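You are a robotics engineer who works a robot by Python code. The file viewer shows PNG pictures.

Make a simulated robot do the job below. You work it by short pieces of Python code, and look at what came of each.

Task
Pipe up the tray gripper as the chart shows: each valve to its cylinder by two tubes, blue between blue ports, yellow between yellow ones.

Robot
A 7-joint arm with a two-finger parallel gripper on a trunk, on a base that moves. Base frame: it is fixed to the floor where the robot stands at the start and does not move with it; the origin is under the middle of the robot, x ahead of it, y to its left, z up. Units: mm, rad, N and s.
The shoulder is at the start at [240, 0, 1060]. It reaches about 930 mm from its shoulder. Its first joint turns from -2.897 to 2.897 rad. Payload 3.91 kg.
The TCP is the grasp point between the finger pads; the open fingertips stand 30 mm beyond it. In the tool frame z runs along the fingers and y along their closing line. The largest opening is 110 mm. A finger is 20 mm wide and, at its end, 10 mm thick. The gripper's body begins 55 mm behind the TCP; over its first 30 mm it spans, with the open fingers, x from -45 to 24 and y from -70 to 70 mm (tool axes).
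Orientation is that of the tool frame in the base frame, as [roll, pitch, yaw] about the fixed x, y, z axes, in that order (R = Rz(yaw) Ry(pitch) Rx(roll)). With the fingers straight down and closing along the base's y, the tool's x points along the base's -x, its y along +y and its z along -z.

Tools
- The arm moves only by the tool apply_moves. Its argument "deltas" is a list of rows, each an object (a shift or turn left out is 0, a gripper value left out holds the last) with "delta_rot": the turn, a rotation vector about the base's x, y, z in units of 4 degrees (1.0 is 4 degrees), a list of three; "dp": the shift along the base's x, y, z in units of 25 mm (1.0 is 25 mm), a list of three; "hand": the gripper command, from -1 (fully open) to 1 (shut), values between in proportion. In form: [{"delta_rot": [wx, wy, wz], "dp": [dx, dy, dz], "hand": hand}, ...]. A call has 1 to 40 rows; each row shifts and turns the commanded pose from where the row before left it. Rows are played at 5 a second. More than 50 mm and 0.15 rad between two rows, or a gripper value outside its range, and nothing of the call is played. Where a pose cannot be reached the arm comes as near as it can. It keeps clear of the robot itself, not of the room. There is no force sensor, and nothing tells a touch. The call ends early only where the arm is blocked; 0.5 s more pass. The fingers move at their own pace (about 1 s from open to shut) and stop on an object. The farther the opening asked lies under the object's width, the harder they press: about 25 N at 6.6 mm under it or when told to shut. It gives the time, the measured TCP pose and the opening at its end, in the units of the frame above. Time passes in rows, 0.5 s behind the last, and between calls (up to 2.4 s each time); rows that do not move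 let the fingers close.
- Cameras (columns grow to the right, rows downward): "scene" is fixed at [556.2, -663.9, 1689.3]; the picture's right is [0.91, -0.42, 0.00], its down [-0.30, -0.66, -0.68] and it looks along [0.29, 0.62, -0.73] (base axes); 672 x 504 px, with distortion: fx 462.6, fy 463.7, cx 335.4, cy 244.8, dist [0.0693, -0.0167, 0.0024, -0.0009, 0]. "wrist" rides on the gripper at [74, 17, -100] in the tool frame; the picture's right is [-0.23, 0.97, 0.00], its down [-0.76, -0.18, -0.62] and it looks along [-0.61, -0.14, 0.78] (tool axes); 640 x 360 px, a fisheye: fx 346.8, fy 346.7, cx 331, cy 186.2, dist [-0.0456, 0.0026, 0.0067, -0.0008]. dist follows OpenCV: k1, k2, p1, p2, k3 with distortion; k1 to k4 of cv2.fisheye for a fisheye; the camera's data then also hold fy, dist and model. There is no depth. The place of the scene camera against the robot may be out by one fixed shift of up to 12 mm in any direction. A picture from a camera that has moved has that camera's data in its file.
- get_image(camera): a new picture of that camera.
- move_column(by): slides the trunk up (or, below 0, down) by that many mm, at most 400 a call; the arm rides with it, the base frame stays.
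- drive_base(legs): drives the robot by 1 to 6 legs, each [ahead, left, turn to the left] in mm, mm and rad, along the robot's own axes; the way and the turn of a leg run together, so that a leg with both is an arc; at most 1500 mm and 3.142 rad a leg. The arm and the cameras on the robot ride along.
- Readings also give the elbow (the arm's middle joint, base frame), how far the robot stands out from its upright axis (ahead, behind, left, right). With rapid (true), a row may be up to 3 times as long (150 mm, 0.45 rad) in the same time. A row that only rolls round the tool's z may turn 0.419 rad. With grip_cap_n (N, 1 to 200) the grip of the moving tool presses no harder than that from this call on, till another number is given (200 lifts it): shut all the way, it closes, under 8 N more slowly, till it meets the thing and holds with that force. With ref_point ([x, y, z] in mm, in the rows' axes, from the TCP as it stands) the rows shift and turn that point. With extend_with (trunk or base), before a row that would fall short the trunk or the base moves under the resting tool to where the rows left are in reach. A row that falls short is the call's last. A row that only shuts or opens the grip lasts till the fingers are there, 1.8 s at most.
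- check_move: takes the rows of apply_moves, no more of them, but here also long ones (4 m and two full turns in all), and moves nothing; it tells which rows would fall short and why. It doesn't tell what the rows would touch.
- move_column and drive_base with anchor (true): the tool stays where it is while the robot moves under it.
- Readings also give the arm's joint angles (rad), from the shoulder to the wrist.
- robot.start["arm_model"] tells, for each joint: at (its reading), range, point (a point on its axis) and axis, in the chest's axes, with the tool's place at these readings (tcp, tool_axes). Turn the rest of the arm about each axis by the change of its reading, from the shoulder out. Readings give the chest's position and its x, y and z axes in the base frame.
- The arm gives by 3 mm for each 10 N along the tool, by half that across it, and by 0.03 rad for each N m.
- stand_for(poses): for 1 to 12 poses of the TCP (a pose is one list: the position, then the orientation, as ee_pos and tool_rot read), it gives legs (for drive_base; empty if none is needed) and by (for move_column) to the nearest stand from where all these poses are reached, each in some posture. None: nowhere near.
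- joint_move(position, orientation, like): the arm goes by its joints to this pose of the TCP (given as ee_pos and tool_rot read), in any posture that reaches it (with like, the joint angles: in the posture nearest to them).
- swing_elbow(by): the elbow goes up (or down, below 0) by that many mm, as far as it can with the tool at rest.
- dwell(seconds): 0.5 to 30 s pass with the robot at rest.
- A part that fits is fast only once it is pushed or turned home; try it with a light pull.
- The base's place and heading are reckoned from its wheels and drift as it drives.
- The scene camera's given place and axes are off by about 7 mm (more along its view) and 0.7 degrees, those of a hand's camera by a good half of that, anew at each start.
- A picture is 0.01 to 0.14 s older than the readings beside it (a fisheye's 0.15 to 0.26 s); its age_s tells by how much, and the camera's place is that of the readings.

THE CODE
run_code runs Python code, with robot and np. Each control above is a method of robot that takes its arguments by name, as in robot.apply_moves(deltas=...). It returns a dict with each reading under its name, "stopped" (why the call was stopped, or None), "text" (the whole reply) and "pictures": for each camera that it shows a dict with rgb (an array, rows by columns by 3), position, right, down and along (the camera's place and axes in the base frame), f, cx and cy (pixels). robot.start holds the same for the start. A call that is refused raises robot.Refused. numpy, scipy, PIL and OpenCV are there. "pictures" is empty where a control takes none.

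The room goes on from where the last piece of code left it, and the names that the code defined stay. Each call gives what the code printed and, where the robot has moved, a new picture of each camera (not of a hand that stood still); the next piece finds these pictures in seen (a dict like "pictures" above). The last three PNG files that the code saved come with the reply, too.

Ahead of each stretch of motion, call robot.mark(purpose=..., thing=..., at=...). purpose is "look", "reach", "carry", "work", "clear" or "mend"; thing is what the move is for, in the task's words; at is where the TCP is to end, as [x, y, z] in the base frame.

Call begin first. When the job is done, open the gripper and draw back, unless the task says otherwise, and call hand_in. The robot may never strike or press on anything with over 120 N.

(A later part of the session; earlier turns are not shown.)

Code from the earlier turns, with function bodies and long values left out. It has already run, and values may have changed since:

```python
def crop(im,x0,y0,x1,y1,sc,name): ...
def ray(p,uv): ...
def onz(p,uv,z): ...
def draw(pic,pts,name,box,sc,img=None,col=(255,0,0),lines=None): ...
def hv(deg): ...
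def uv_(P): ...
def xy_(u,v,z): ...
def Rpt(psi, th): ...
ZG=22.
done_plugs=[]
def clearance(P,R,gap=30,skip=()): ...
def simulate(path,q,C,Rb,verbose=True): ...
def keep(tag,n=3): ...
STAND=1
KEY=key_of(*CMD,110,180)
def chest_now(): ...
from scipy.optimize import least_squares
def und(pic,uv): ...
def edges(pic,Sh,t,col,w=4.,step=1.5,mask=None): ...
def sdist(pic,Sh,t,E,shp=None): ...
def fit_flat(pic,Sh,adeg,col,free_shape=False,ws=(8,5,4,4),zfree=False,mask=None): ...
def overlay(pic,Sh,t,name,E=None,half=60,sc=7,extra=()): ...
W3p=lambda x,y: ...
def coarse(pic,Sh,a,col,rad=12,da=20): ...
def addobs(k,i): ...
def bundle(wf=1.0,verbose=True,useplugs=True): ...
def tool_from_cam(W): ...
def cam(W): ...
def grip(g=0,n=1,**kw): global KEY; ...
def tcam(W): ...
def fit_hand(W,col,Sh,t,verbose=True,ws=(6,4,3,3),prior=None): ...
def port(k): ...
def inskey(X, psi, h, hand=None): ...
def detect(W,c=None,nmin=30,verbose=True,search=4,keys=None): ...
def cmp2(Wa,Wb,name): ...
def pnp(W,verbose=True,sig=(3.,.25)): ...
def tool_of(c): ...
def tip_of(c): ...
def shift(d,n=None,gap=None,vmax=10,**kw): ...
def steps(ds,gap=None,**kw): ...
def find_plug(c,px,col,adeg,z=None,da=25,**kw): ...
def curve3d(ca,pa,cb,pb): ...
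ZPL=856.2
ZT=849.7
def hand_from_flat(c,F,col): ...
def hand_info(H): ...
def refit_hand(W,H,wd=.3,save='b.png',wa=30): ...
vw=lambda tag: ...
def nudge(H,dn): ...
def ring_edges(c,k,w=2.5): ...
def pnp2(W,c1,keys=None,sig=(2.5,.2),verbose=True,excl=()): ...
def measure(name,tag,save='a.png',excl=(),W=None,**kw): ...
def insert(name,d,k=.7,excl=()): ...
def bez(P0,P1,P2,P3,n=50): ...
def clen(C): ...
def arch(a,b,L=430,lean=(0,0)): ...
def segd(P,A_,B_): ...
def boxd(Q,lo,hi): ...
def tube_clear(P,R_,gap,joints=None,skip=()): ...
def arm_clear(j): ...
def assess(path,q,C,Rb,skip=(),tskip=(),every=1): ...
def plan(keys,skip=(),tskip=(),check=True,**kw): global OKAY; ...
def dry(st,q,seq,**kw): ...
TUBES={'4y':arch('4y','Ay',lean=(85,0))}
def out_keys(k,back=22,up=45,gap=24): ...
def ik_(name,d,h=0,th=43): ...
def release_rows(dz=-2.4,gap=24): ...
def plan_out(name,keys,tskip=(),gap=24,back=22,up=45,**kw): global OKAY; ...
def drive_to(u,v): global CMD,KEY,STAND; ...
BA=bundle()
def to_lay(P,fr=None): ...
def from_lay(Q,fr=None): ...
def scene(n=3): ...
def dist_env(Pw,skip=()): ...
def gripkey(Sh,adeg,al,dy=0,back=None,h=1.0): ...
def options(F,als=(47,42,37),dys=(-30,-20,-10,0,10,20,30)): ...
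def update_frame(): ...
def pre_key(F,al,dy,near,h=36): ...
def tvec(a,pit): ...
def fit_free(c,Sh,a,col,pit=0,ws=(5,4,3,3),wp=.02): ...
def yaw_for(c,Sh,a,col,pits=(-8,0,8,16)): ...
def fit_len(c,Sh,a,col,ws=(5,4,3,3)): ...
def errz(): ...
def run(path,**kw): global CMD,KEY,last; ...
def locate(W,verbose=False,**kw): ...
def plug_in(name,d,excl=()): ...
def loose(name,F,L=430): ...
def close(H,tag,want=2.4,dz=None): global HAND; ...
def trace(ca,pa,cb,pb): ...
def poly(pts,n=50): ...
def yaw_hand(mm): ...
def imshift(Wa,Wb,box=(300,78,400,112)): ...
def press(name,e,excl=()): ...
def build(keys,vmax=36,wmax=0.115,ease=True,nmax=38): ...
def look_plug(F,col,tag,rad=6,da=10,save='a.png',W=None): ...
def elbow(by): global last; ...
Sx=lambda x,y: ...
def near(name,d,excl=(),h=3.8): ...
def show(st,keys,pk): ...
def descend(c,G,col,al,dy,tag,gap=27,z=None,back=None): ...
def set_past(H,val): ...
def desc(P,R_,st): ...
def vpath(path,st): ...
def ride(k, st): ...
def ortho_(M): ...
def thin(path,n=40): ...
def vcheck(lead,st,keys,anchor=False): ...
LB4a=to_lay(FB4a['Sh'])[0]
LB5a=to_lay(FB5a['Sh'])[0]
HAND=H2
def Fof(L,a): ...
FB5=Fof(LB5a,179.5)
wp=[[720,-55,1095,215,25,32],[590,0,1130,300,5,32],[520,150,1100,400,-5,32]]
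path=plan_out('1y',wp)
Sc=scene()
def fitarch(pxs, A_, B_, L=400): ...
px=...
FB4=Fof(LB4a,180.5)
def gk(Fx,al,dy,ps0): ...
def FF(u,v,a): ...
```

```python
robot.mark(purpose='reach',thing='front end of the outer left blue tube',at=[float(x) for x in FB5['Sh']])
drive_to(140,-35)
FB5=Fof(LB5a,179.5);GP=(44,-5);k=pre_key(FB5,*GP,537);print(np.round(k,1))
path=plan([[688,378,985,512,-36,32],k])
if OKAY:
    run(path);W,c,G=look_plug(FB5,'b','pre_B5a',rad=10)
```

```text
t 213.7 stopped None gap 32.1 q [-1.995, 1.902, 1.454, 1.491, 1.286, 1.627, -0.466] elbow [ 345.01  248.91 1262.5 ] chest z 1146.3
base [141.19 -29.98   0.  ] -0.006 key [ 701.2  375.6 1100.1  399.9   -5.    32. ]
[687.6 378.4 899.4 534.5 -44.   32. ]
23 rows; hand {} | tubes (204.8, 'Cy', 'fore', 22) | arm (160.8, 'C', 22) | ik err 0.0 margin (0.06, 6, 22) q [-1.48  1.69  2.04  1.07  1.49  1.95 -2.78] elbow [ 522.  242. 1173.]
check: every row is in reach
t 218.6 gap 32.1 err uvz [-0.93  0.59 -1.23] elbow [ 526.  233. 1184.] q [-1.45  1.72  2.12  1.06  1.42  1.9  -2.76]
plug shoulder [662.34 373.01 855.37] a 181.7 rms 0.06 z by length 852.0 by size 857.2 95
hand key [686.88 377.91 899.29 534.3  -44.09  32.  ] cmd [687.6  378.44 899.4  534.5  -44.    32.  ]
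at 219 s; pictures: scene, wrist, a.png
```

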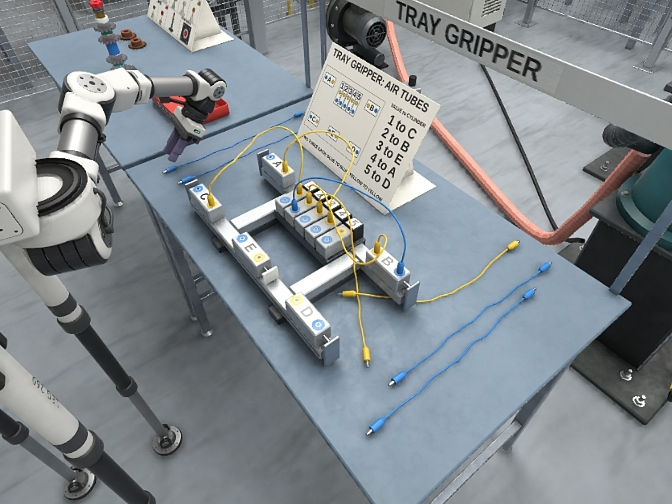

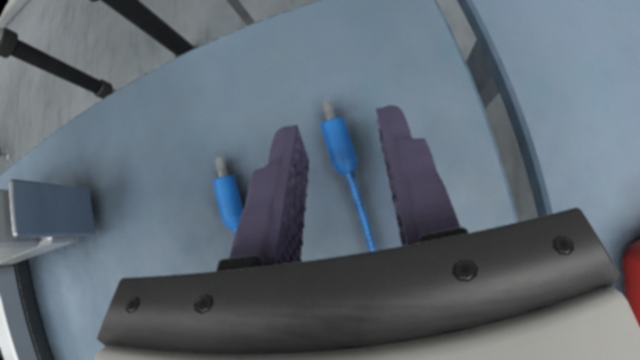

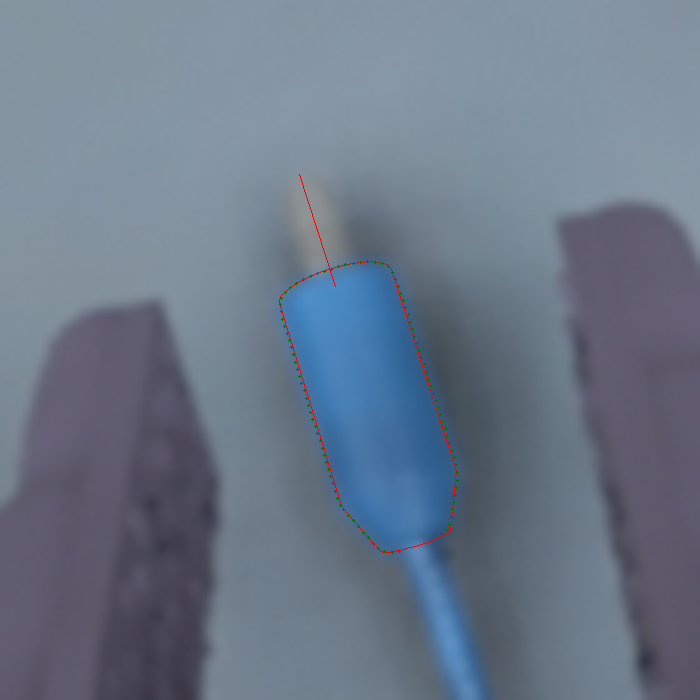

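```python
W,c,G,H=descend(c,G,'b',44,-5,'low_B5a')
t=H['t'];near_=-(np.array([10,0,30.])-H['Sh'])@t;print(near_)
if abs(H['Sh'][1])<4 and 0<near_<6:
    close(H,'held_B5a');set_past(HAND,6.9);hand_info(HAND)
```

```text
5 rows; hand {'fing': (0.6, 'table', 4)} | tubes (196.0, 'Cy', 'fore', 4) | arm (126.7, 'table', 4) | ik err 0.0 margin (0.11, 6, 0) q [-1.46  1.67  2.15  1.05  1.42  1.86 -2.81] elbow [ 527.  238. 1165.]
t 219.9 gap 27.1 err uvz [ 0.3  -1.29  1.14] elbow [ 526.  237. 1165.] q [-1.46  1.67  2.14  1.06  1.42  1.87 -2.82]
plug shoulder [663.57 373.53 857.03] a 181.5 rms 0.09 z by length 854.4 by size 858.4 120
hand key [677.38 373.42 863.79 536.46 -44.13  27.  ] cmd [678.37 373.9  863.04 536.74 -44.    27.  ]
Sh [ 5.24  0.   36.5 ] alpha 44.13 | far corner: 15.5 behind, 5.9 past axis | near corner 1.1 behind
1.1080953905906035
adjust back 1.3 up 0.0
t 220.8 gap 12.7 err uvz [ 0.48 -0.64  1.14] elbow [ 531.  238. 1164.] q [-1.46  1.67  2.14  1.05  1.42  1.87 -2.81]
slide 0.81 lateral -0.18 toward camera 2.14 yaw 1.2 tilt -0.0 rms 0.12 n 117
Sh [ 8.18  0.1  36.48] alpha 44.13 | far corner: 17.6 behind, 8.0 past axis | near corner 3.2 behind
t [0.72 0.02 0.7 ]
Sh [ 7.67 -0.   37.53] alpha 44.13 | far corner: 17.9 behind, 6.9 past axis | near corner 3.6 behind
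at 221 s; pictures: scene, wrist, a.png, b.png
```

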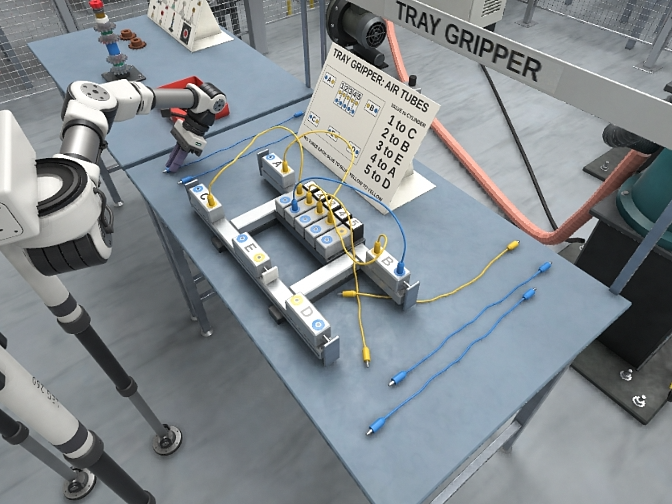

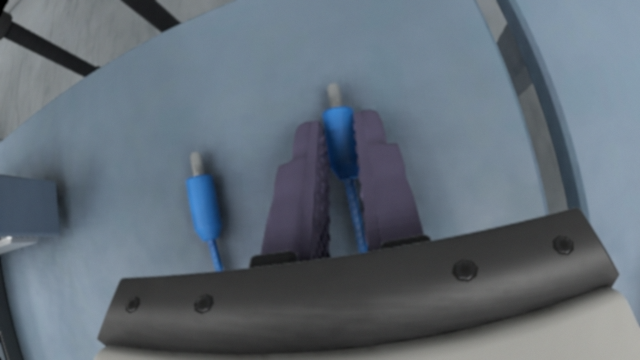

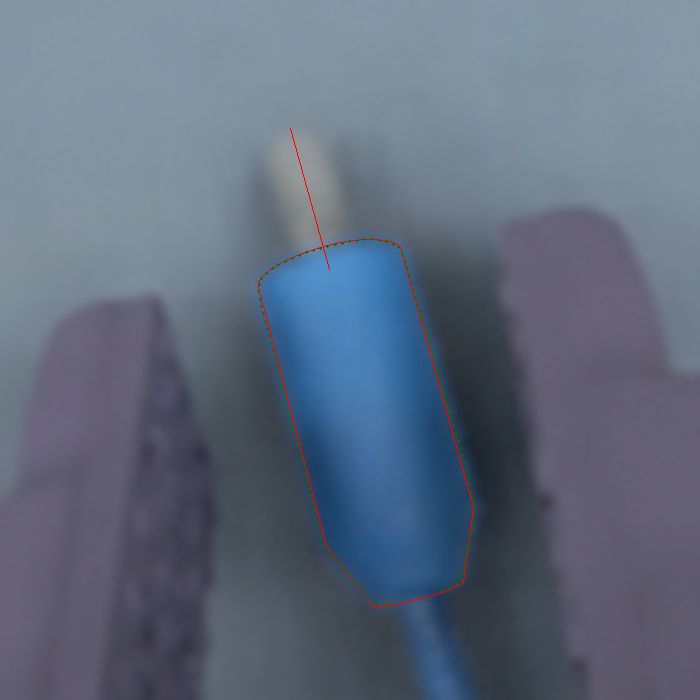

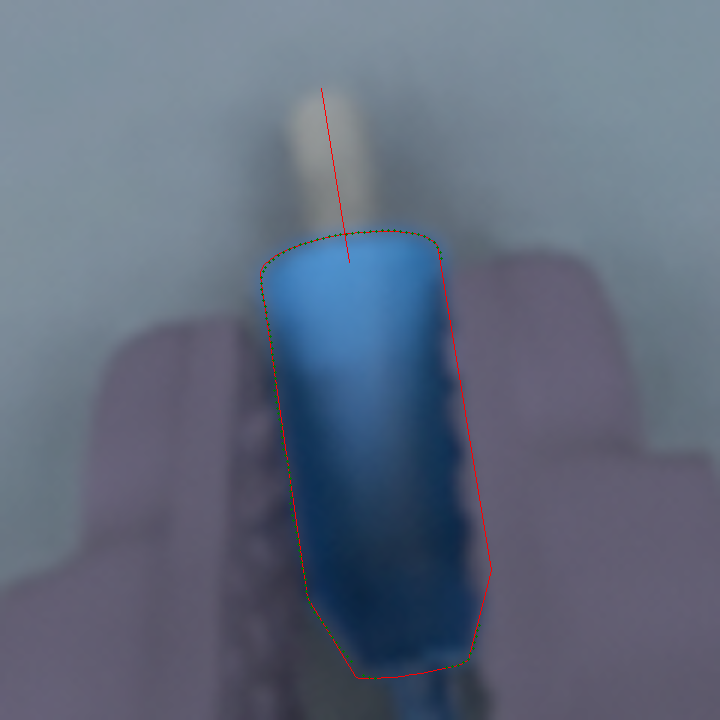

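```python
BA['fr'][STAND][:2]+=[-3.2,-2.8]
k=inskey(port('Ab'),500,16);print(np.round(k,1))
robot.mark(purpose='carry',thing='blue tube end to cylinder A blue port',at=[float(x) for x in xy_(*k[:3])])
path=plan([[662,372,925,534,-40,0],[635,362,1030,526,-12,0],[720,290,1075,512,22,0],[850,168,1025,501,44,0],k])
if OKAY:
    run(path);W,c,d=measure('Ab','pre_Ab')
```

```text
[871.5 146.1 987.1 500.   45.9   0. ]
21 rows; hand {'fing': (15.3, 'table', 0)} | tubes (56.0, '4y', 'fing', 20) | arm (142.7, 'table', 0) | ik err 0.0 margin (0.14, 6, 0) q [-1.87  1.49  1.51  1.79  1.17  0.97 -2.47] elbow [ 386.  271. 1121.]
check: would fall short: row 8 (row 8: the arm would meet the robot's body; short by 3.0 mm and 0.035 rad; another posture of the arm reaches the last pose; with extend_with the robot looks for a place from which the rows are in reach)
at 221 s; pictures: scene, wrist
```

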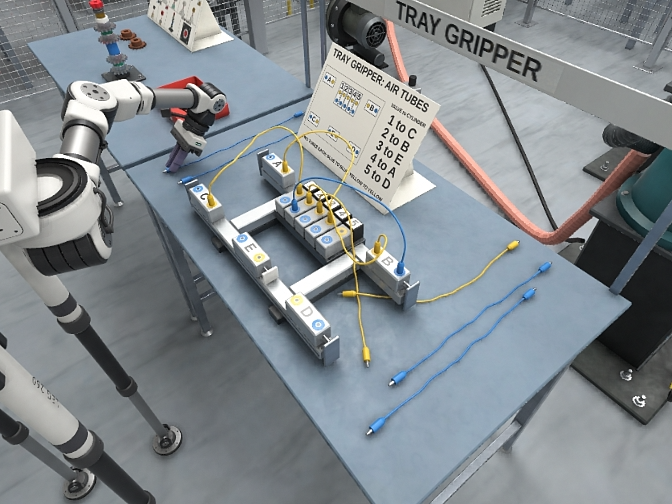

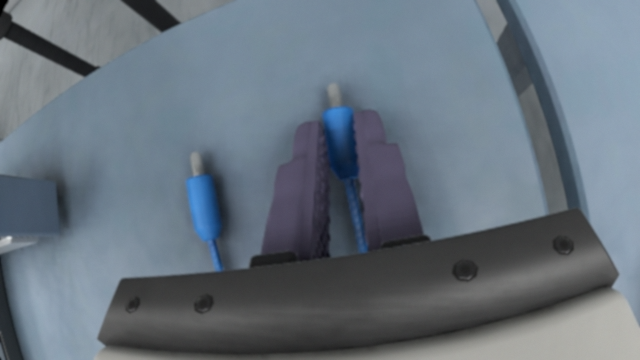

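```python
for wps in ([[655,372,925,534,-42,0],[625,365,1010,530,-30,0],[700,310,1080,516,5,0],[850,168,1025,501,44,0],k],
            [[662,372,925,534,-40,0],[660,360,1050,526,-15,0],[760,270,1080,512,22,0],[855,163,1025,501,44,0],k],
            [[650,372,915,534,-42,0],[610,365,980,530,-36,0],[690,320,1070,518,-5,0],[850,168,1030,501,42,0],k]):
    path=plan(wps);qs=simulate(path,np.array(last['joint angles']),*chest_now(),False)[0];print(np.round(np.array(qs)[::2,:2].T,2))
```

```text
21 rows; hand {'fing': (14.9, 'table', 0)} | tubes (56.0, '4y', 'fing', 20) | arm (141.3, 'table', 0) | ik err 0.0 margin (0.13, 2, 6) q [-1.87  1.48  1.51  1.79  1.18  0.99 -2.47] elbow [ 387.  270. 1117.]
check: every row is in reach
[[-1.48 -1.6  -1.78 -1.93 -2.   -2.04 -2.06 -2.04 -1.99 -1.91 -1.87]
 [ 1.7   1.84  1.98  2.04  2.02  1.95  1.86  1.75  1.62  1.52  1.48]]
20 rows; hand {'fing': (15.2, 'table', 0)} | tubes (56.0, '4y', 'fing', 19) | arm (142.6, 'table', 0) | ik err 0.0 margin (0.14, 6, 0) q [-1.87  1.48  1.51  1.79  1.18  0.98 -2.47] elbow [ 386.  270. 1119.]
check: every row is in reach
[[-1.48 -1.6  -1.75 -1.91 -2.02 -2.05 -2.04 -2.   -1.94 -1.88]
 [ 1.7   1.84  1.97  2.02  1.98  1.91  1.82  1.7   1.58  1.49]]
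20 rows; hand {'fing': (14.5, 'table', 0)} | tubes (56.0, '4y', 'fing', 19) | arm (141.4, 'table', 0) | ik err 0.0 margin (0.12, 2, 6) q [-1.87  1.47  1.5   1.79  1.19  0.99 -2.48] elbow [ 387.  270. 1115.]
check: every row is in reach
[[-1.49 -1.64 -1.82 -1.91 -1.96 -1.99 -2.   -1.98 -1.93 -1.88]
 [ 1.7   1.85  1.99  2.04  2.01  1.94  1.84  1.72  1.59  1.48]]
at 221 s; pictures: scene, wrist
```

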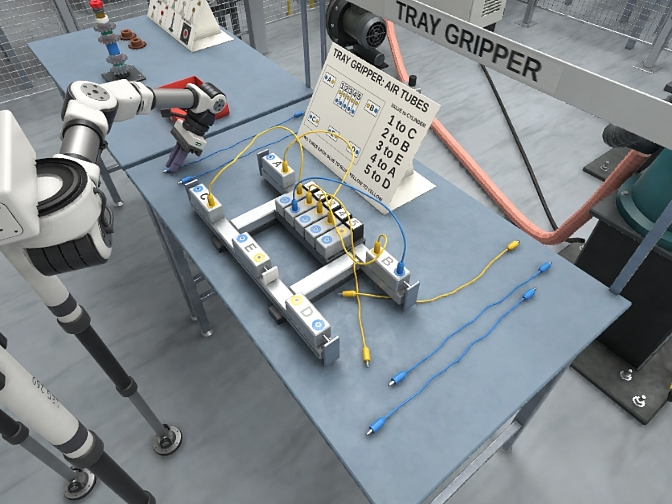

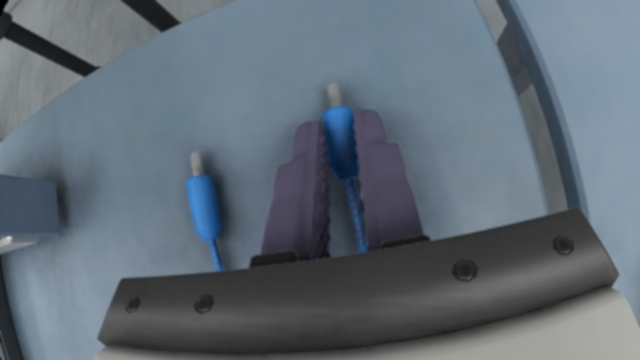

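```python
path=plan([[655,372,925,534,-42,0],[622,360,1030,530,-32,0],[690,315,1115,517,-3,0],[845,172,1040,501,42,0],k])
if OKAY:
    run(path);W,c,d=measure('Ab','pre_Ab')
```

```text
21 rows; hand {'fing': (15.4, 'table', 0)} | tubes (56.0, '4y', 'fing', 20) | arm (142.0, 'table', 0) | ik err 0.0 margin (0.08, 2, 7) q [-1.87  1.47  1.5   1.79  1.19  0.99 -2.47] elbow [ 387.  270. 1116.]
check: every row is in reach
t 226.0 gap 12.7 err uvz [-0.49 -0.26  0.17] elbow [ 391.  265. 1067.] q [-1.86  1.32  1.38  1.8   1.34  1.14 -2.53]
pnp2 {'Ab': 64, '1b': 61} shift [-1.89  2.82  0.17] rot [-0.08  0.   -0.07] bias [0.13 0.12] med 0.07 sd [0.37 0.57 0.5 ]
tip - port [-0.79  2.45 14.4 ] (away from camera -2.18, sideways 1.37) axis deg [0.84 0.93]
at 226 s; pictures: scene, wrist, a.png
```

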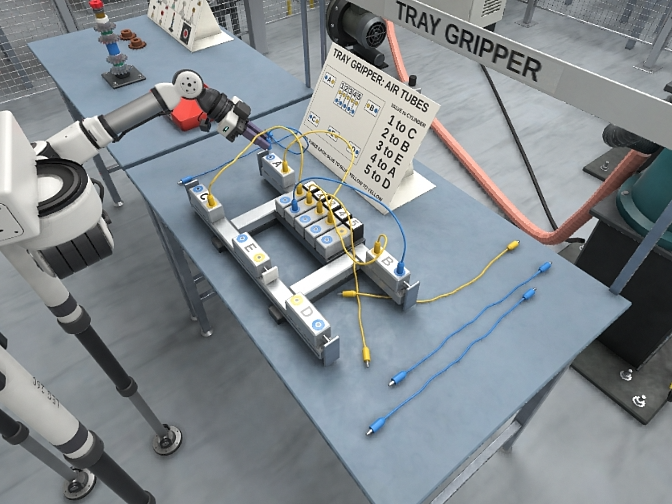

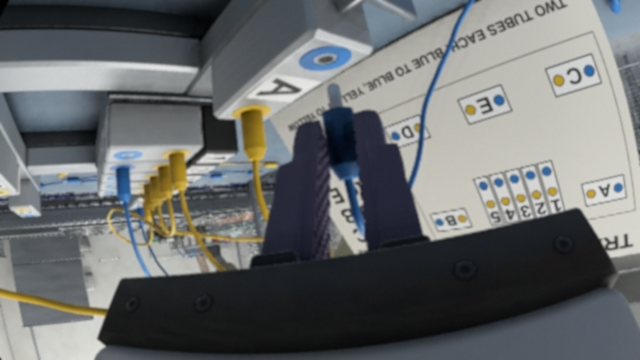

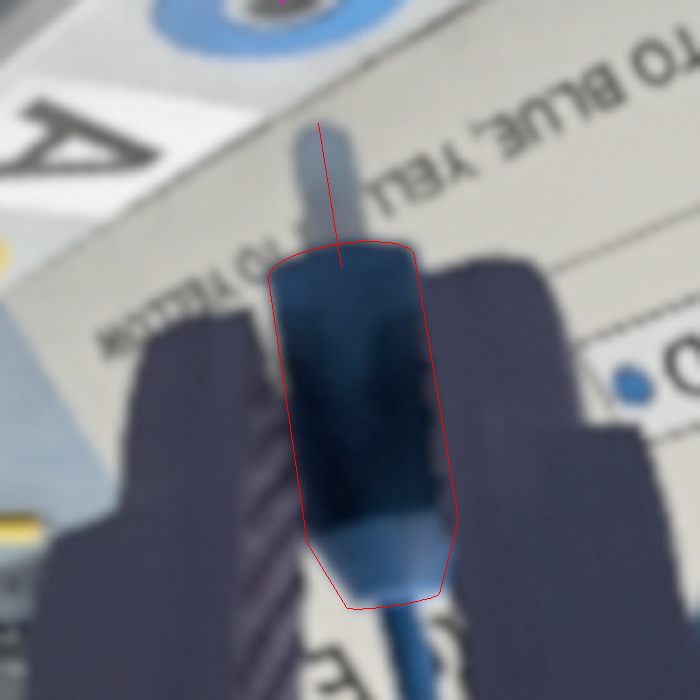

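```python
e=plug_in('Ab',d)
```

```text
t 226.8 gap 12.7 err uvz [-0.64 -0.6  -0.03] elbow [ 390.  263. 1061.] q [-1.86  1.31  1.39  1.8   1.35  1.12 -2.52]
pnp2 {'Ab': 64, '1b': 58} shift [-0.67  0.2   2.1 ] rot [-0.08  0.05 -0.06] bias [0.15 0.12] med 0.06 sd [0.37 0.55 0.51]
tip - port [ 0.36 -0.78  6.79] (away from camera 0.78, sideways -0.36) axis deg [0.8  0.91]
t 227.9 gap 12.7 err uvz [-0.16  0.24  1.36] elbow [ 393.  261. 1051.] q [-1.86  1.29  1.4   1.8   1.37  1.12 -2.51]
pnp2 {'Ab': 55, '1b': 54} shift [-2.91  2.45  1.54] rot [0.03 0.2  0.  ] bias [0.23 0.12] med 0.07 sd [0.61 0.52 0.84]
tip - port [-1.38  1.31 -4.83] (away from camera -1.90, sideways 0.11) axis deg [1.17 0.98]
t 229.2 gap 12.7 err uvz [-2.4   0.77  9.62] elbow [ 387.  259. 1041.] q [-1.87  1.26  1.41  1.8   1.38  1.1  -2.49]
no rings
pnp2 {'Ab': 38, '1b': 47} shift [-1.77  1.62 -0.7 ] rot [ 0.02  0.12 -0.19] bias [0.21 0.12] med 0.09 sd [0.64 0.52 0.96]
tip - port [ -0.96   0.81 -13.25] (away from camera -1.25, sideways 0.00) axis deg [2.03 0.45]
t 230.0 gap 12.7 err uvz [ 0.54  0.59 -2.3 ] elbow [ 389.  259. 1047.] q [-1.87  1.28  1.41  1.8   1.37  1.11 -2.51]
no rings
pnp2 {'Ab': 27, '1b': 51} shift [-4.13  2.06 -0.79] rot [ 0.01  0.46 -0.13] bias [0.21 0.12] med 0.08 sd [0.92 0.57 1.27]
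tip - port [ -2.33   2.16 -12.53] (away from camera -3.17, sideways 0.16) axis deg [0.89 0.97]
HOLDS [0.09 0.04] 0.981 pull err -2.3
at 230 s; pictures: scene, wrist, a.png, b.png
```

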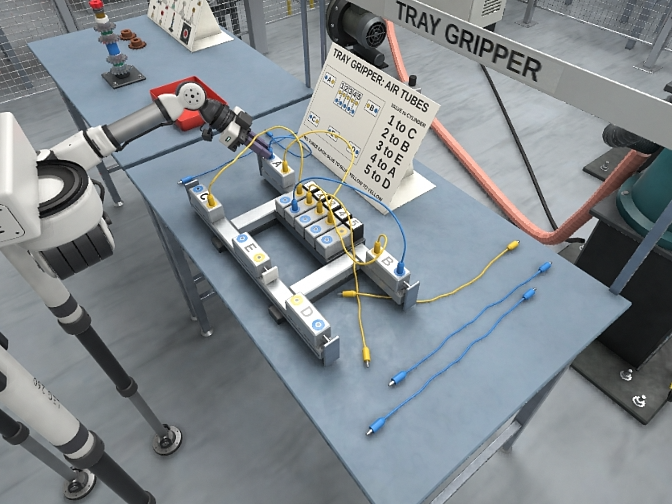

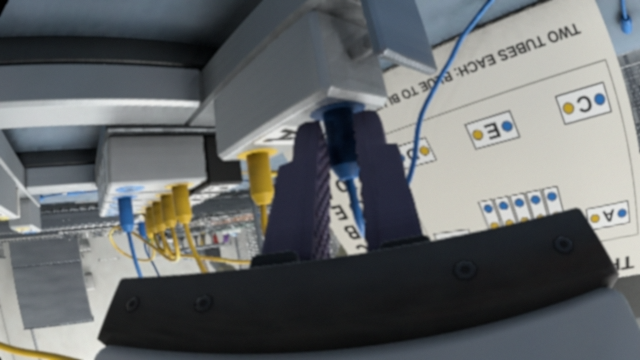

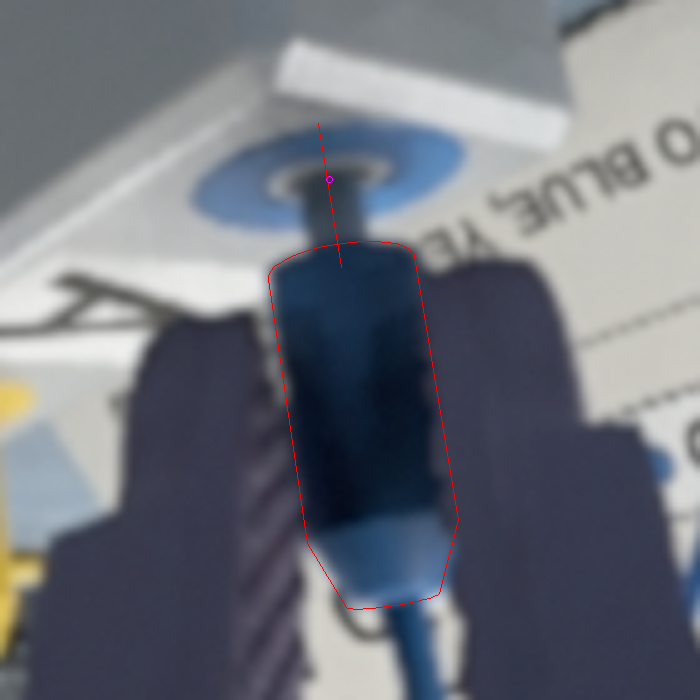

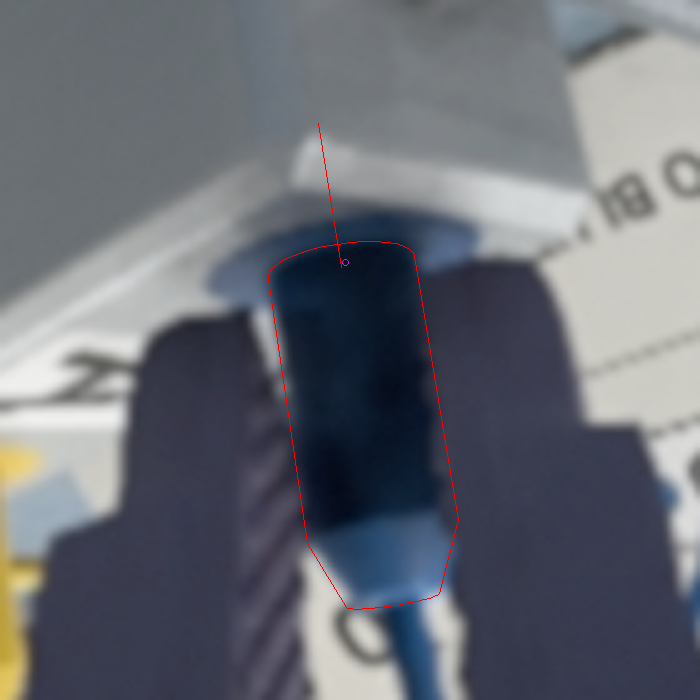

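```python
done_plugs.append('Ab');Sc=scene(5);crop(Sc['rgb'],225,95,335,185,10,'a.png');W=keep('abhold');crop(W['rgb'],380,0,640,200,4,'b.png')
```

```text
at 230 s; pictures: a.png, b.png
```

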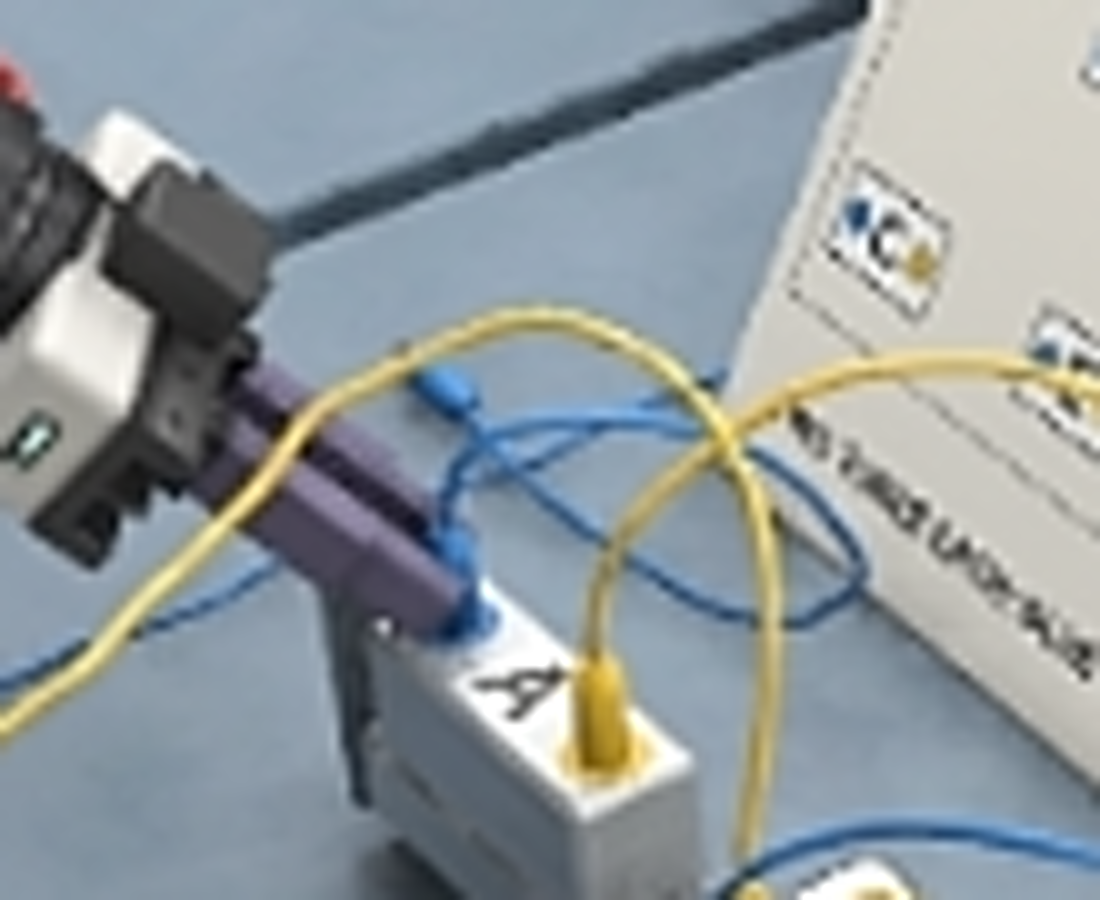

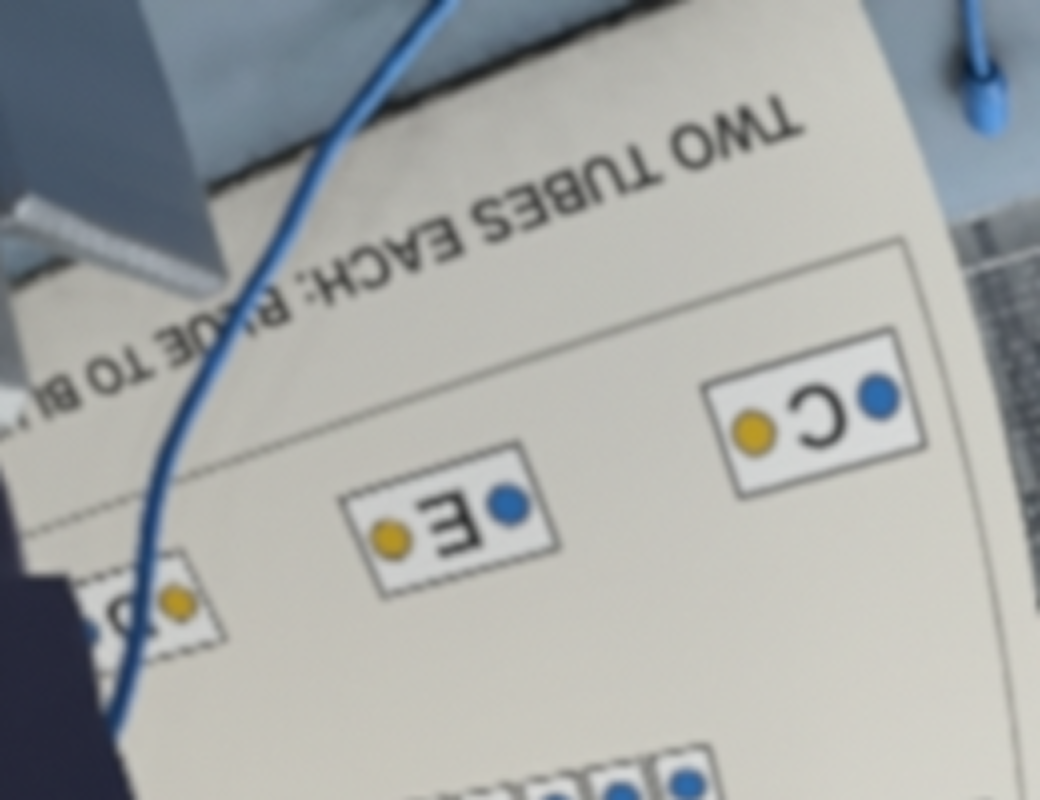

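```python
update_frame();Sc=scene(5);cw=cam(W)
F=find_plug(Sc,(269.3,134),'b',90)
draw(Sc,[F['Sh'],F['Sh']-30*hv(F['a']),F['Sh']+14*hv(F['a'])],'c.png',(250,120,290,150),20)
ps=[(225+x/10,95+y/10) for x,y in [(450,500),(480,445),(560,420),(660,420),(780,465),(840,530),(862,580),(830,612),(780,626),(700,605),(600,545),(520,475),(478,425)]]
pw=[(409,185),(417,150),(421,115),(436,83),(455,45),(473,20),(492,0)]
trace(Sc,ps,cw,pw)
for p in ps[-6:]: print(uv_(onz(Sc,p,853)).round())
options(F,als=(46,40,34),dys=(-50,-40,-30,-20,-10,0,10,20))
```

```text
frame [-3.62 -0.88 -0.52] 1
plug shoulder [1002.32  366.76  856.2 ] a 82.2 rms 0.14 9
[270. 145.] [[900.0, 171.0, 953.0]]
[273. 140.] [[904.0, 157.0, 976.0]]
[281. 137.] []
[291. 137.] []
[303. 142.] [[970.0, 113.0, 966.0]]
[309. 148.] [[989.0, 114.0, 936.0]]
[311. 153.] [[1002.0, 124.0, 908.0]]
[308. 156.] [[1007.0, 150.0, 880.0]]
[303. 158.] []
[295. 156.] []
[285. 150.] [[940.0, 162.0, 926.0]]
[277. 142.] [[915.0, 156.0, 963.0]]
[273. 138.] []
[1026.  177.  853.]
[1011.  181.  853.]
[998. 204. 853.]
[991. 248. 853.]
[992. 294. 853.]
[997. 324. 853.]
46 -50:wrist/A 50 | -40:wrist/A 33 | -30:wrist/A 23 | -20:wrist/A 20 | -10:body/chart 21 | 0:body/chart 8 | 10:body/chart -0 | 20:body/chart -6
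40 -50:fing/chart 54 | -40:fing/chart 50 | -30:wrist/A 44 | -20:body/chart 37 | -10:body/chart 24 | 0:body/chart 12 | 10:body/chart 4 | 20:body/chart 0
34 -50:fing/chart 53 | -40:fing/chart 50 | -30:body/chart 44 | -20:body/chart 36 | -10:body/chart 26 | 0:body/chart 14 | 10:body/chart 9 | 20:body/chart 9
at 230 s; pictures: c.png
```

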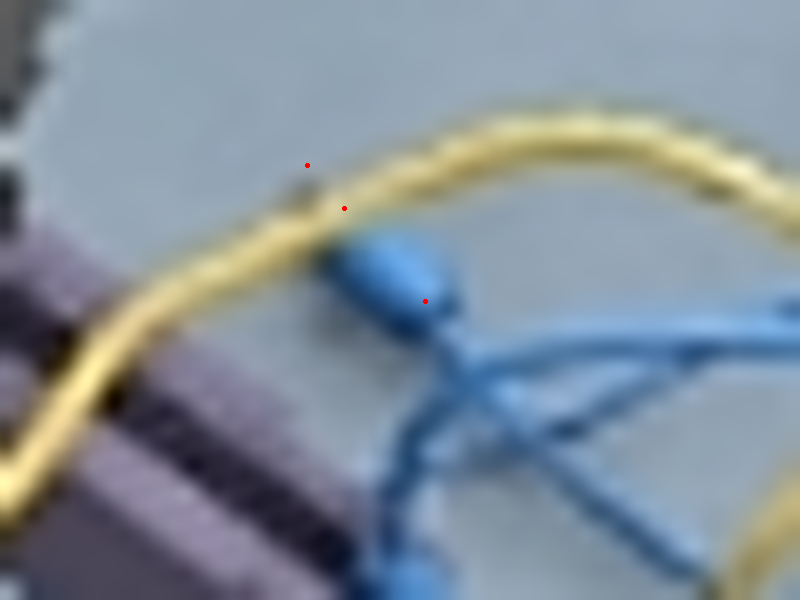

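```python
F=dict(Sh=xy_(999.5,361,ZPL),a=85+13.3)
TUBES['Ab']=poly([(877,140,971),(890,140,995),(930,125,1000),(970,113,966),(989,114,936),(1002,124,908),(1007,150,880),(1000,200,856),(991,248,853),(993,300,855),(997,330,856)])
for th in (46,48,50):
  for d in (180,190,200,210,220):
    R_=Rpt(d,th);P=port('4b')+[0,0,15]-ZG*R_[:,2]-hv(d+13.3)*(-6);cl=clearance(P,R_,24,());print(th,d,{n:v for n,v in cl.items() if v[0]<30},tube_clear(P,R_,24))
GP=(42,-20);k=pre_key(F,*GP,420);print(np.round(k,1))
path=plan_out('Ab',[[890,290,1060,465,0,32],[985,335,975,428,-36,32],k])
```

```text
46 180 {'cam': (22.0, 'E'), 'fing': (1.8, 'valves')} (35.4, 'By', 'fing')
46 190 {'cam': (22.0, 'E'), 'fing': (1.8, 'valves')} (33.4, 'By', 'fing')
46 200 {'cam': (23.1, 'E'), 'fing': (1.8, 'valves')} (29.0, 'By', 'fing')
46 210 {'cam': (27.2, 'E'), 'fing': (1.8, 'valves')} (24.6, 'By', 'fing')
46 220 {'cam': (26.8, 'D'), 'fing': (1.8, 'valves')} (20.8, 'By', 'fing')
48 180 {'cam': (17.0, 'E'), 'fing': (1.8, 'valves')} (35.2, 'By', 'fing')
48 190 {'cam': (17.0, 'E'), 'fing': (1.8, 'valves')} (33.3, 'By', 'fing')
48 200 {'cam': (18.4, 'E'), 'fing': (1.8, 'valves')} (29.5, 'By', 'fing')
48 210 {'cam': (22.5, 'E'), 'fing': (1.8, 'valves')} (25.0, 'By', 'fing')
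48 220 {'cam': (20.8, 'D'), 'fing': (1.8, 'valves')} (21.1, 'By', 'fing')
50 180 {'cam': (12.1, 'E'), 'fing': (1.8, 'valves')} (35.0, 'By', 'fing')
50 190 {'cam': (12.1, 'E'), 'fing': (1.8, 'valves')} (33.3, 'By', 'fing')
50 200 {'cam': (13.5, 'E'), 'fing': (1.8, 'valves')} (30.0, 'By', 'fing')
50 210 {'cam': (17.7, 'E'), 'fing': (1.8, 'valves')} (25.4, 'By', 'fing')
50 220 {'cam': (15.0, 'D'), 'fing': (1.8, 'valves')} (21.5, 'By', 'fing')
[997.1 341.7 899.3 425.  -42.   32. ]
23 rows; hand {'fing': (14.0, 'A', 0)} | tubes (10.8, 'Ab', 'fing', 0) | arm (72.7, 'pAb', 22) | ik err 0.0 margin (0.3, 6, 10) q [-1.29  1.63  1.88  1.2   2.17  1.16 -1.51] elbow [ 582.  208. 1156.]
check: every row is in reach
at 230 s; pictures: scene, wrist
```

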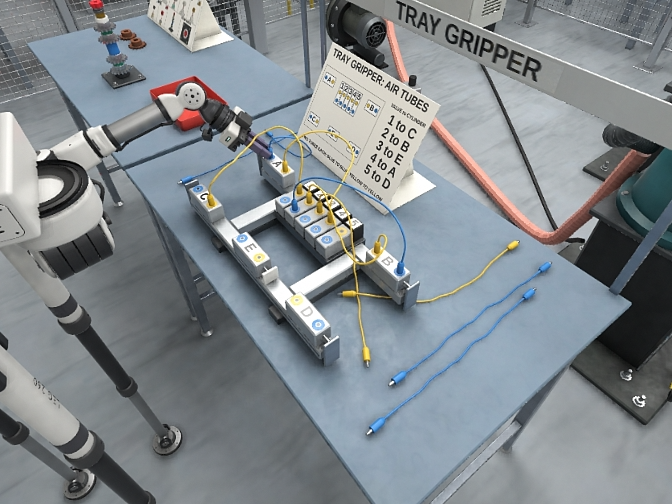

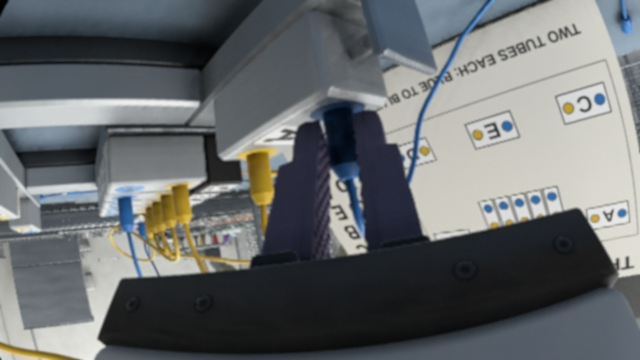

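```python
robot.mark(purpose='reach',thing='free end of the blue tube from cylinder A',at=[float(x) for x in F['Sh']])
run(path);W,c,G=look_plug(F,'b','pre_B5b',rad=10,da=16)
```

```text
t 235.9 gap 31.8 err uvz [-1.78 -1.82 -0.69] elbow [ 582.  211. 1160.] q [-1.3   1.64  1.89  1.22  2.16  1.15 -1.52]
plug shoulder [994.62 363.96 856.45] a 87.7 rms 0.06 z by length 854.2 by size 857.7 96
hand key [996.57 338.01 898.92 424.77 -42.15  32.  ] cmd [997.15 341.66 899.34 425.   -42.    32.  ]
at 236 s; pictures: scene, wrist, a.png
```

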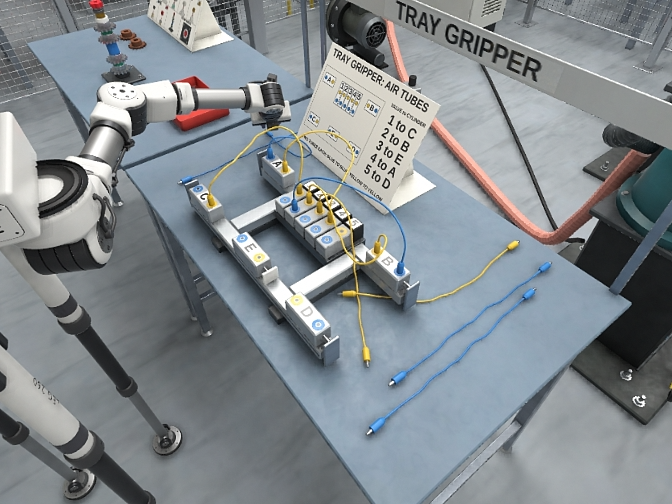

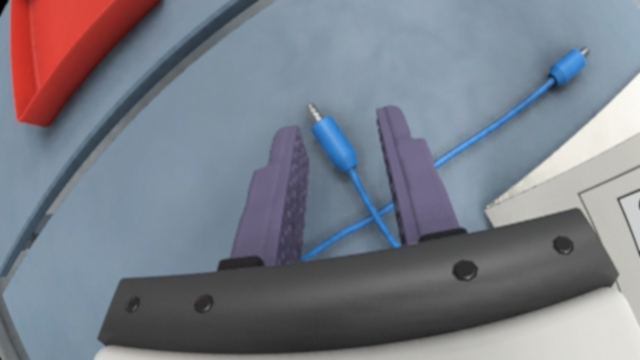

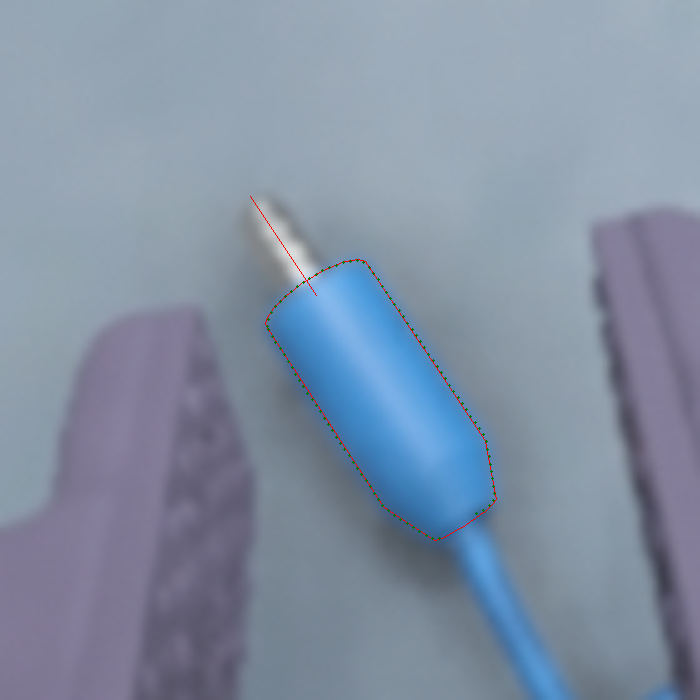

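```python
print('chart corner',uv_(onz(c,(487,210),ZT+3)),uv_(onz(c,(492,226),ZT)))
F4b=find_plug(c,(568,66),'b',-3);LB4b=to_lay(F4b['Sh'])[0]
crop(W['rgb'],340,180,420,250,10,'c.png');options(G,als=(42,),dys=(-20,-15,-10))
W,c,G,H=descend(c,G,'b',42,-16,'low_B5b',gap=28,back=16.2)
```

```text
chart corner [1041.51  272.15  852.7 ] [1039.66  262.38  849.7 ]
plug shoulder [1156.48  307.36  856.2 ] a 0.8 rms 0.11 63
42 -20:body/chart 34 T7 | -15:body/chart 27 T8 | -10:body/chart 21 T10
5 rows; hand {'body': (28.4, 'chart', 4), 'fing': (1.0, 'table', 4)} | tubes (8.8, 'Ab', 'fing', 4) | arm (47.1, 'pAb', 4) | ik err 0.0 margin (0.54, 2, 0) q [-1.23  1.56  1.9   1.08  2.19  1.18 -1.59] elbow [ 600.  194. 1132.]
t 237.2 gap 28.5 err uvz [-0.78  0.58 -1.41] elbow [ 598.  196. 1134.] q [-1.23  1.57  1.92  1.09  2.18  1.17 -1.59]
plug shoulder [995.47 364.69 854.26] a 87.5 rms 0.07 z by length 853.9 by size 854.4 117
hand key [995.7  349.71 863.21 431.41 -41.98  28.  ] cmd [994.86 351.23 863.37 431.73 -42.    28.  ]
Sh [ 5.01 -0.   38.54] alpha 41.98 | far corner: 16.9 behind, 3.7 past axis | near corner 2.0 behind
at 237 s; pictures: scene, wrist, c.png, a.png
```

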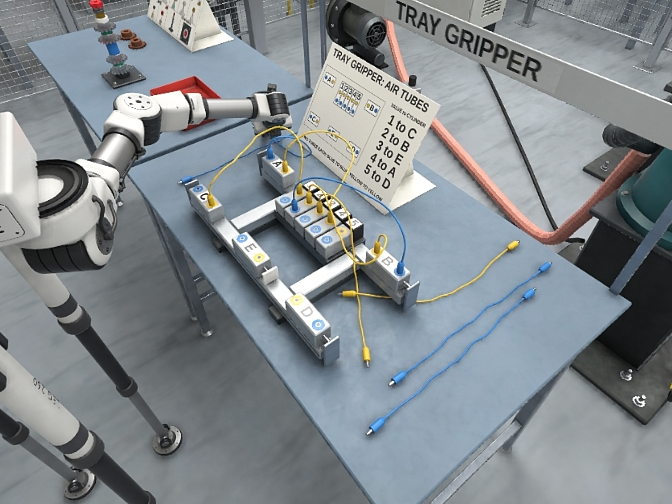

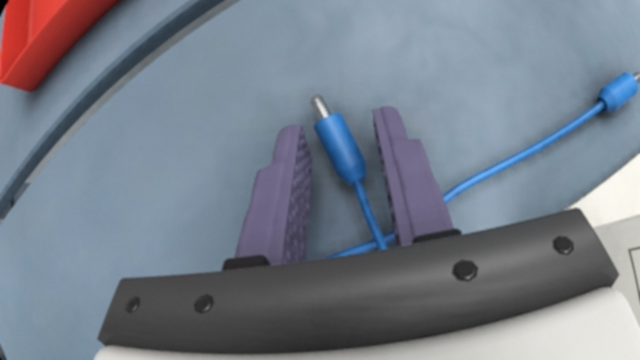

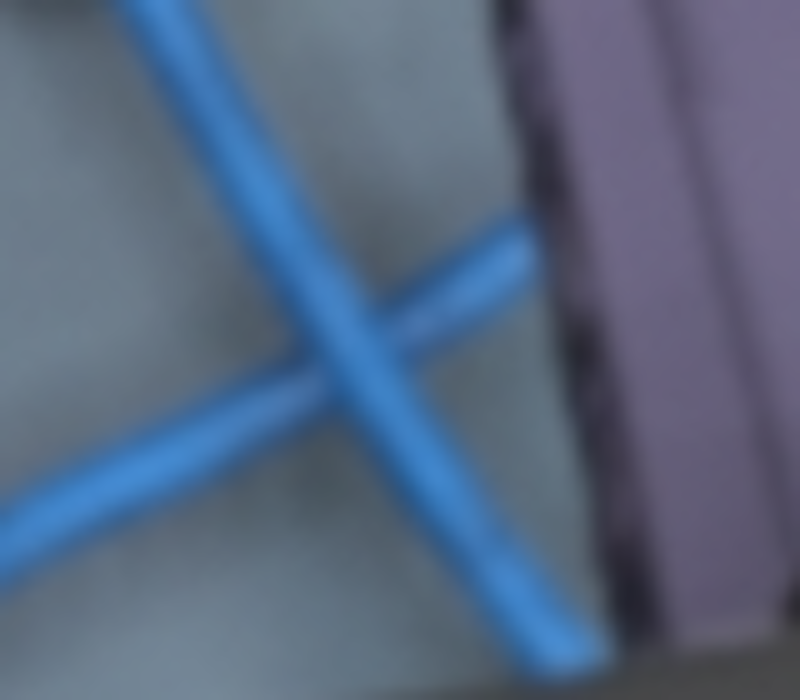

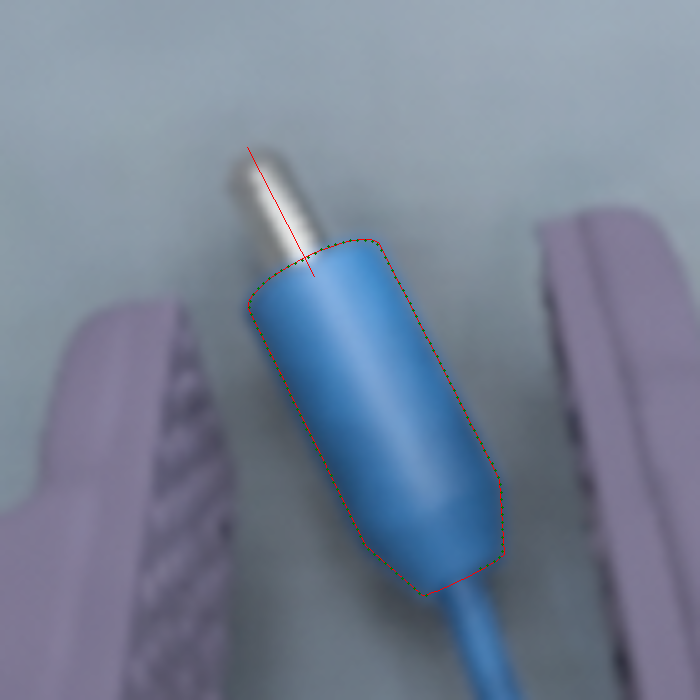

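```python
close(H,'held_B5b');set_past(HAND,6.6);hand_info(HAND)
k=inskey(port('4b'),200,16);print(np.round(k,1))
path=plan([[996,348,925,430,-40,0],[1000,290,1060,405,-28,0],[985,110,1160,335,-5,0],[915,-70,1150,262,16,0],[822,-152,1085,208,42,0],k],tskip=('Ab',))
```

```text
adjust back 0.0 up -1.5
t 238.1 gap 13.2 err uvz [-0.41 -0.02  2.2 ] elbow [ 598.  196. 1134.] q [-1.23  1.57  1.92  1.09  2.18  1.17 -1.59]
slide -0.29 lateral -0.07 toward camera 1.36 yaw -0.3 tilt -0.0 rms 0.08 n 116
Sh [ 6.87 -0.08 36.04] alpha 41.98 | far corner: 16.6 behind, 6.8 past axis | near corner 1.7 behind
t [ 0.74 -0.01  0.67]
Sh [ 6.78 -0.1  36.22] alpha 41.98 | far corner: 16.6 behind, 6.6 past axis | near corner 1.8 behind
[ 805.8 -156.1  985.4  200.    48.     0. ]
38 rows; hand {'fing': (18.3, 'table', 0)} | tubes (20.5, 'By', 'fing', 36) | arm (61.3, 'pAb', 0) | ik err 0.0 margin (0.08, 4, 37) q [-1.02  1.89  1.72  2.49  2.22  1.64  1.02] elbow [ 643.  128. 1256.]
check: every row is in reach
at 238 s; pictures: scene, wrist, b.png
```

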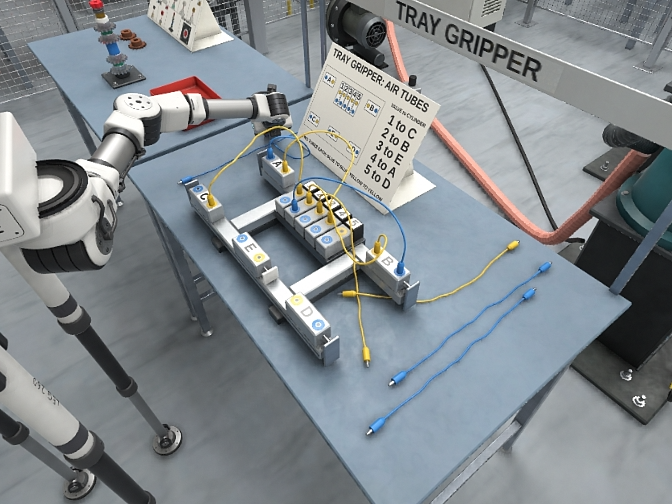

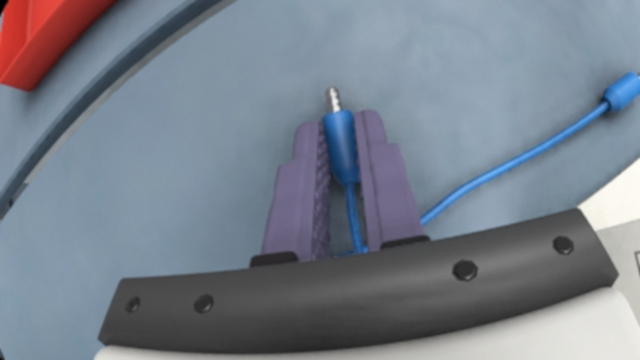

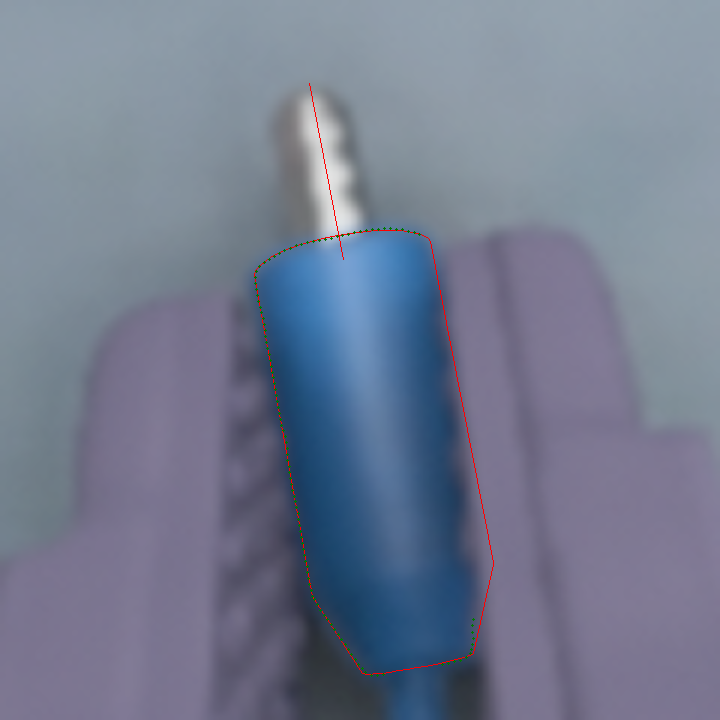

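```python
robot.mark(purpose='carry',thing='blue tube from cylinder A to valve 4 blue port',at=[float(x) for x in xy_(*k[:3])])
run(path);W,c,d=measure('4b','pre_4b');Sc=scene();crop(Sc['rgb'],180,80,440,300,4,'b.png')
```

```text
t 246.2 gap 13.1 err uvz [-2.14 -0.39 -1.27] elbow [ 642.  126. 1263.] q [-1.02  1.92  1.73  2.49  2.21  1.62  1.  ]
pnp2 {'1b': 64, '3b': 64, '4b': 64, '5b': 64, '5y': 64} shift [ 1.14 -5.11 -2.08] rot [-0.33  0.09 -0.15] bias [ 0.04 -0.01] med 0.08 sd [0.2  0.17 0.12]
tip - port [-0.88 -3.8  12.97] (away from camera -2.13, sideways -3.27) axis deg [ 0.15 -0.39]
at 246 s; pictures: scene, wrist, a.png, b.png
```

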